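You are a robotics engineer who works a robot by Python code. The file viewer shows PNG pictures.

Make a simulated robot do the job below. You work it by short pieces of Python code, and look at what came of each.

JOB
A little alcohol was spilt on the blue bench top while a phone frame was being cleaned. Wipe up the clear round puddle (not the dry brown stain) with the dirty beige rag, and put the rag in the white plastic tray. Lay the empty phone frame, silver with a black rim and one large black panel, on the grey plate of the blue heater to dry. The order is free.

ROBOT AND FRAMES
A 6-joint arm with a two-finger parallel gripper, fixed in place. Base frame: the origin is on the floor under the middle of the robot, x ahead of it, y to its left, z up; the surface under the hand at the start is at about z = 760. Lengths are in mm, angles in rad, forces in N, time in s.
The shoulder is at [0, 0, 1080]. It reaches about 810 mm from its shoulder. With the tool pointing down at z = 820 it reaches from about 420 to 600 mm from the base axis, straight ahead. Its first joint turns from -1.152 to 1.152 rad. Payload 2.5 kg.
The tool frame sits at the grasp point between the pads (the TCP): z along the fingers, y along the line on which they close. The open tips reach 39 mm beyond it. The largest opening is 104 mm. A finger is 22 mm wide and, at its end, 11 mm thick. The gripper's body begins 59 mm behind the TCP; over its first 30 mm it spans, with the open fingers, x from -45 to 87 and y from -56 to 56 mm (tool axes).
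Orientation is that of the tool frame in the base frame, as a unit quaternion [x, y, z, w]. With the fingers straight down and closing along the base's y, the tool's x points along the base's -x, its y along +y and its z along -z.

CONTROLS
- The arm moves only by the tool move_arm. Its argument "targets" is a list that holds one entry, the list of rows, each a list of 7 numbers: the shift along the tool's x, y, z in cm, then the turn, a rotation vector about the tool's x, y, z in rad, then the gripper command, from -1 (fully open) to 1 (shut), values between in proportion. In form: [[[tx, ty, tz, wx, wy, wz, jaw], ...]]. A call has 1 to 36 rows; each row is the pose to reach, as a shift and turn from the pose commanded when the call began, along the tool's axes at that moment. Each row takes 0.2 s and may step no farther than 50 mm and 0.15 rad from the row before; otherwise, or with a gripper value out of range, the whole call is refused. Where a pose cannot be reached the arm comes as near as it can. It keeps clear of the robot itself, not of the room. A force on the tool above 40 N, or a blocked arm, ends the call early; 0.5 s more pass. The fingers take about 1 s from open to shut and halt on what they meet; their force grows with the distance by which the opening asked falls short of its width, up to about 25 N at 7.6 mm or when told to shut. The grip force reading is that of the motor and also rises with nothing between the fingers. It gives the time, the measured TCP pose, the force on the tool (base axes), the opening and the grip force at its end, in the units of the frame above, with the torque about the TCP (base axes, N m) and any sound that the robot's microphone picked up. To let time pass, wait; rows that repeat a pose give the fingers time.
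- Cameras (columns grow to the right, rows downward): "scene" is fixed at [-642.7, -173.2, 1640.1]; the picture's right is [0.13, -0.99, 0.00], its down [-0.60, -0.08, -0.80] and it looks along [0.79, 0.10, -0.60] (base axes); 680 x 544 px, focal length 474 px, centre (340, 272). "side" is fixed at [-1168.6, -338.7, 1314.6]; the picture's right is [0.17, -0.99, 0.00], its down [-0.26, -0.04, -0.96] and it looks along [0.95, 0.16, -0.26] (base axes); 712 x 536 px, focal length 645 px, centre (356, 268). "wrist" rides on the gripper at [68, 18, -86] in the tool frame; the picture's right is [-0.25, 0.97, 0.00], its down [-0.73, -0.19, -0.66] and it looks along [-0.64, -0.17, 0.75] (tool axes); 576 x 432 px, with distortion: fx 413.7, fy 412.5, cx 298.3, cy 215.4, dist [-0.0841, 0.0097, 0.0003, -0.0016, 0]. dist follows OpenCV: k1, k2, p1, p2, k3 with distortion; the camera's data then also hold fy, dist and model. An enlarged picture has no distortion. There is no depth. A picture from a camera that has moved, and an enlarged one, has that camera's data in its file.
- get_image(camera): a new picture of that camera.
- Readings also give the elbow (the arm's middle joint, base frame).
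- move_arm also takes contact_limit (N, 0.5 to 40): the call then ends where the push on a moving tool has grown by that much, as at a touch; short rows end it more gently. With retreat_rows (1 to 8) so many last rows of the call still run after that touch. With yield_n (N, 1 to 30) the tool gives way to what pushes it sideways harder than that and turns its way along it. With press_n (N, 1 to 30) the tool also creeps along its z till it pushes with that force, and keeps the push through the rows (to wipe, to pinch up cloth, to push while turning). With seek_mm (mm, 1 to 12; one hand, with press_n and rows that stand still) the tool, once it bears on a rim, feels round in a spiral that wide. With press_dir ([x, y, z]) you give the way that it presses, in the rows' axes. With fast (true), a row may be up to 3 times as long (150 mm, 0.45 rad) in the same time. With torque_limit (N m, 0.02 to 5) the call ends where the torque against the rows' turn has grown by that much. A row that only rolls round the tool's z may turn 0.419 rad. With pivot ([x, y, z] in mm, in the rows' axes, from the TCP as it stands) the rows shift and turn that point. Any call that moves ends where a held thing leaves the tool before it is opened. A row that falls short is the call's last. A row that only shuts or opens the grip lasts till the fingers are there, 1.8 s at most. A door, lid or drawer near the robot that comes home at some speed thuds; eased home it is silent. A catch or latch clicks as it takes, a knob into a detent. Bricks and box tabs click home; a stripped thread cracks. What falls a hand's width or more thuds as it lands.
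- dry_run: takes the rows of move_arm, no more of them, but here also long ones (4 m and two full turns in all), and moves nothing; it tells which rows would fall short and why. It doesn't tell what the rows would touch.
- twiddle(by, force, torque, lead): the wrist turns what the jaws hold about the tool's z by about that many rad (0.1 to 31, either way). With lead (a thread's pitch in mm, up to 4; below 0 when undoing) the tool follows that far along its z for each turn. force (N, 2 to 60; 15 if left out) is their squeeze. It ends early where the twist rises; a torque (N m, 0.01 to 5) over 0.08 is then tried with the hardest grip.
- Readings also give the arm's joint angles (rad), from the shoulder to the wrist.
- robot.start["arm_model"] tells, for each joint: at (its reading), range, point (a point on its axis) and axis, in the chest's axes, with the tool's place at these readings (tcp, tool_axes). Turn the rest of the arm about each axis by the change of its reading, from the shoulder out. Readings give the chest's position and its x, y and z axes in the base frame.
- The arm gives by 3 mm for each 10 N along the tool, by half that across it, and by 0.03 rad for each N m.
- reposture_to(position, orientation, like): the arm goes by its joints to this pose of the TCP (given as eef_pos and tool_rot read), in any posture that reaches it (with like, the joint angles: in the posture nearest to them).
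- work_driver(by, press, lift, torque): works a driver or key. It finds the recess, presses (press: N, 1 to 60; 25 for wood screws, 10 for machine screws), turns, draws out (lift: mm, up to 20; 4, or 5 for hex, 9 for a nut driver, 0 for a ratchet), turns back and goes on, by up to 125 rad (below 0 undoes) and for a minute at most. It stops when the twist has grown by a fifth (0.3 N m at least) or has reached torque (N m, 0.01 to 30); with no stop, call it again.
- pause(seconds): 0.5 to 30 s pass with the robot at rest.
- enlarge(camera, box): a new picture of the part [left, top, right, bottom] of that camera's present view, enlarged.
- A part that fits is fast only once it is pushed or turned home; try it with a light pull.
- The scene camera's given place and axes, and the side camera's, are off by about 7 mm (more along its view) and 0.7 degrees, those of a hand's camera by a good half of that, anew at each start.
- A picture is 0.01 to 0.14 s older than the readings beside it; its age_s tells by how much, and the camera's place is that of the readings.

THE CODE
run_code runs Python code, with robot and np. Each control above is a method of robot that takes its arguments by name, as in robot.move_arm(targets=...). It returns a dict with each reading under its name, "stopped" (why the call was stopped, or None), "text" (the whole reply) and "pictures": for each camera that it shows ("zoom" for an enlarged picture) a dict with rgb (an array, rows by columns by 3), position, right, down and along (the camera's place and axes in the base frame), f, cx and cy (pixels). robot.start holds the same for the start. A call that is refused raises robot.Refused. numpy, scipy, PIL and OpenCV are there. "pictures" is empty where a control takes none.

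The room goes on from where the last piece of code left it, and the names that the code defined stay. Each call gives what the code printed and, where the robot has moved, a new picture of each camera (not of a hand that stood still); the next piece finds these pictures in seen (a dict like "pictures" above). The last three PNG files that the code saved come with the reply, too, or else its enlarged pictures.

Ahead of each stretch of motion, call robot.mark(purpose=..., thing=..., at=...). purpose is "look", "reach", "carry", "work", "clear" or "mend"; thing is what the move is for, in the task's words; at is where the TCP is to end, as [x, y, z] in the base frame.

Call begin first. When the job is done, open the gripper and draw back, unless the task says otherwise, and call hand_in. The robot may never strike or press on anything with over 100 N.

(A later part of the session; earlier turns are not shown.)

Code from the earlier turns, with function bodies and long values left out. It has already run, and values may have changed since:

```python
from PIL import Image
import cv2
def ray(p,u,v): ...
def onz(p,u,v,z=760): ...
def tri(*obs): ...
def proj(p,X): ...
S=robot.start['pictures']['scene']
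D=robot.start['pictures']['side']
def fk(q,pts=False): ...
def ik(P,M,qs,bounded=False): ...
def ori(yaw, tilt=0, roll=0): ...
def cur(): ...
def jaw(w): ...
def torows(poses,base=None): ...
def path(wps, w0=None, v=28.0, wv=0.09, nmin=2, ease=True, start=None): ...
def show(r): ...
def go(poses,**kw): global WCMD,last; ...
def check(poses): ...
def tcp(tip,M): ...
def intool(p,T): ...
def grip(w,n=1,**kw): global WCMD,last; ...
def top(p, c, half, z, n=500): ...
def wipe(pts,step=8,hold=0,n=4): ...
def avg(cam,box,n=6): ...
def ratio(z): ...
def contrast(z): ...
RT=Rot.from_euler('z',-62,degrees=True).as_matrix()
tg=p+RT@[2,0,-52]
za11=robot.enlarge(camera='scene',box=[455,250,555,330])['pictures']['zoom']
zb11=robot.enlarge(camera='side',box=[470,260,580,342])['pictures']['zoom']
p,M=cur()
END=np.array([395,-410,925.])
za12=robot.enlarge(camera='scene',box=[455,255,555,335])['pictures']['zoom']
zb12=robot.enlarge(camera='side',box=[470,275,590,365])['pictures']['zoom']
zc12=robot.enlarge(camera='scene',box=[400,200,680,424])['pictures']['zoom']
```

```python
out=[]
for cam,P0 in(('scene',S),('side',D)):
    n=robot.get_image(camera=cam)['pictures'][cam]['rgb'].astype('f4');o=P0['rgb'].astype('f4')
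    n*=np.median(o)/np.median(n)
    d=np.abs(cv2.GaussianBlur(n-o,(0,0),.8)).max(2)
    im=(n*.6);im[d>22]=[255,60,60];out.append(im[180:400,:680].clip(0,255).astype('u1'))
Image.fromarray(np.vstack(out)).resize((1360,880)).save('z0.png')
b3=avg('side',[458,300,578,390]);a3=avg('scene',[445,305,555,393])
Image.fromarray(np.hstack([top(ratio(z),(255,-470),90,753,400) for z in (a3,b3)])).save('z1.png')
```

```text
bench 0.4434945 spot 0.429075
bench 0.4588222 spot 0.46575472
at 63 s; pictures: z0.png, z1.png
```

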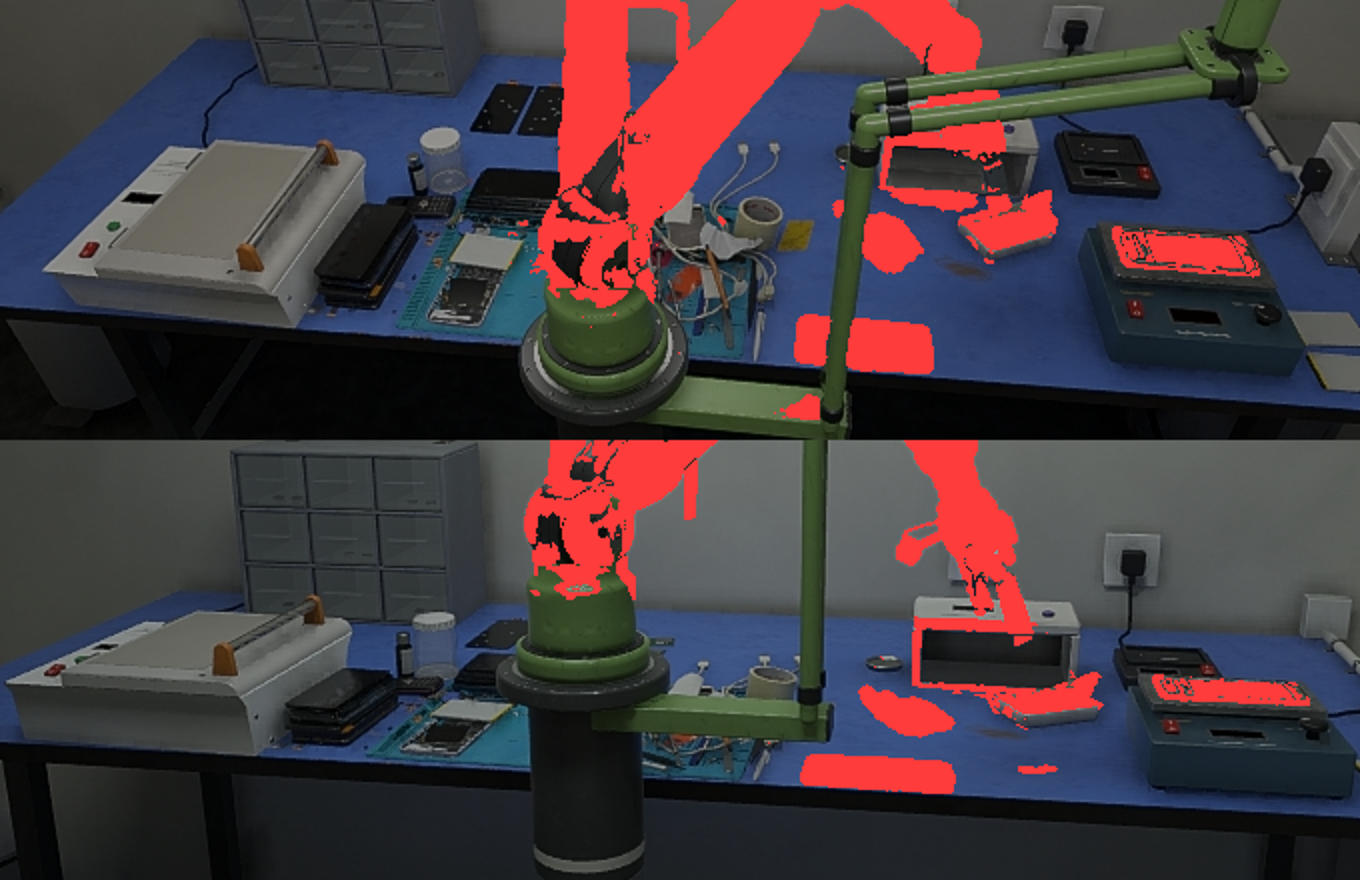

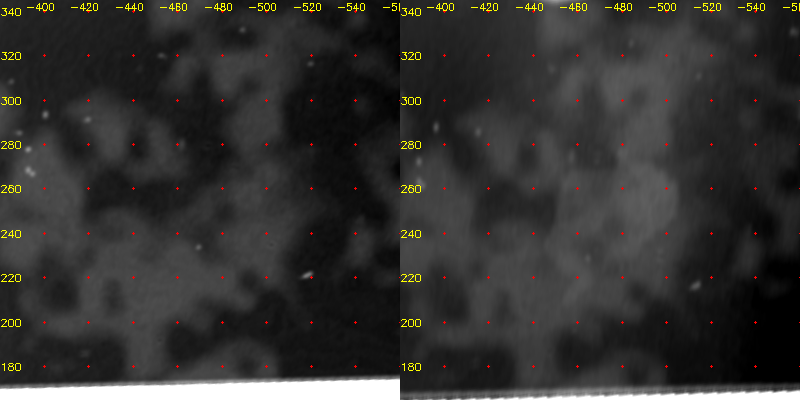

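Request:
hand_in()

```text
Handed in.
```

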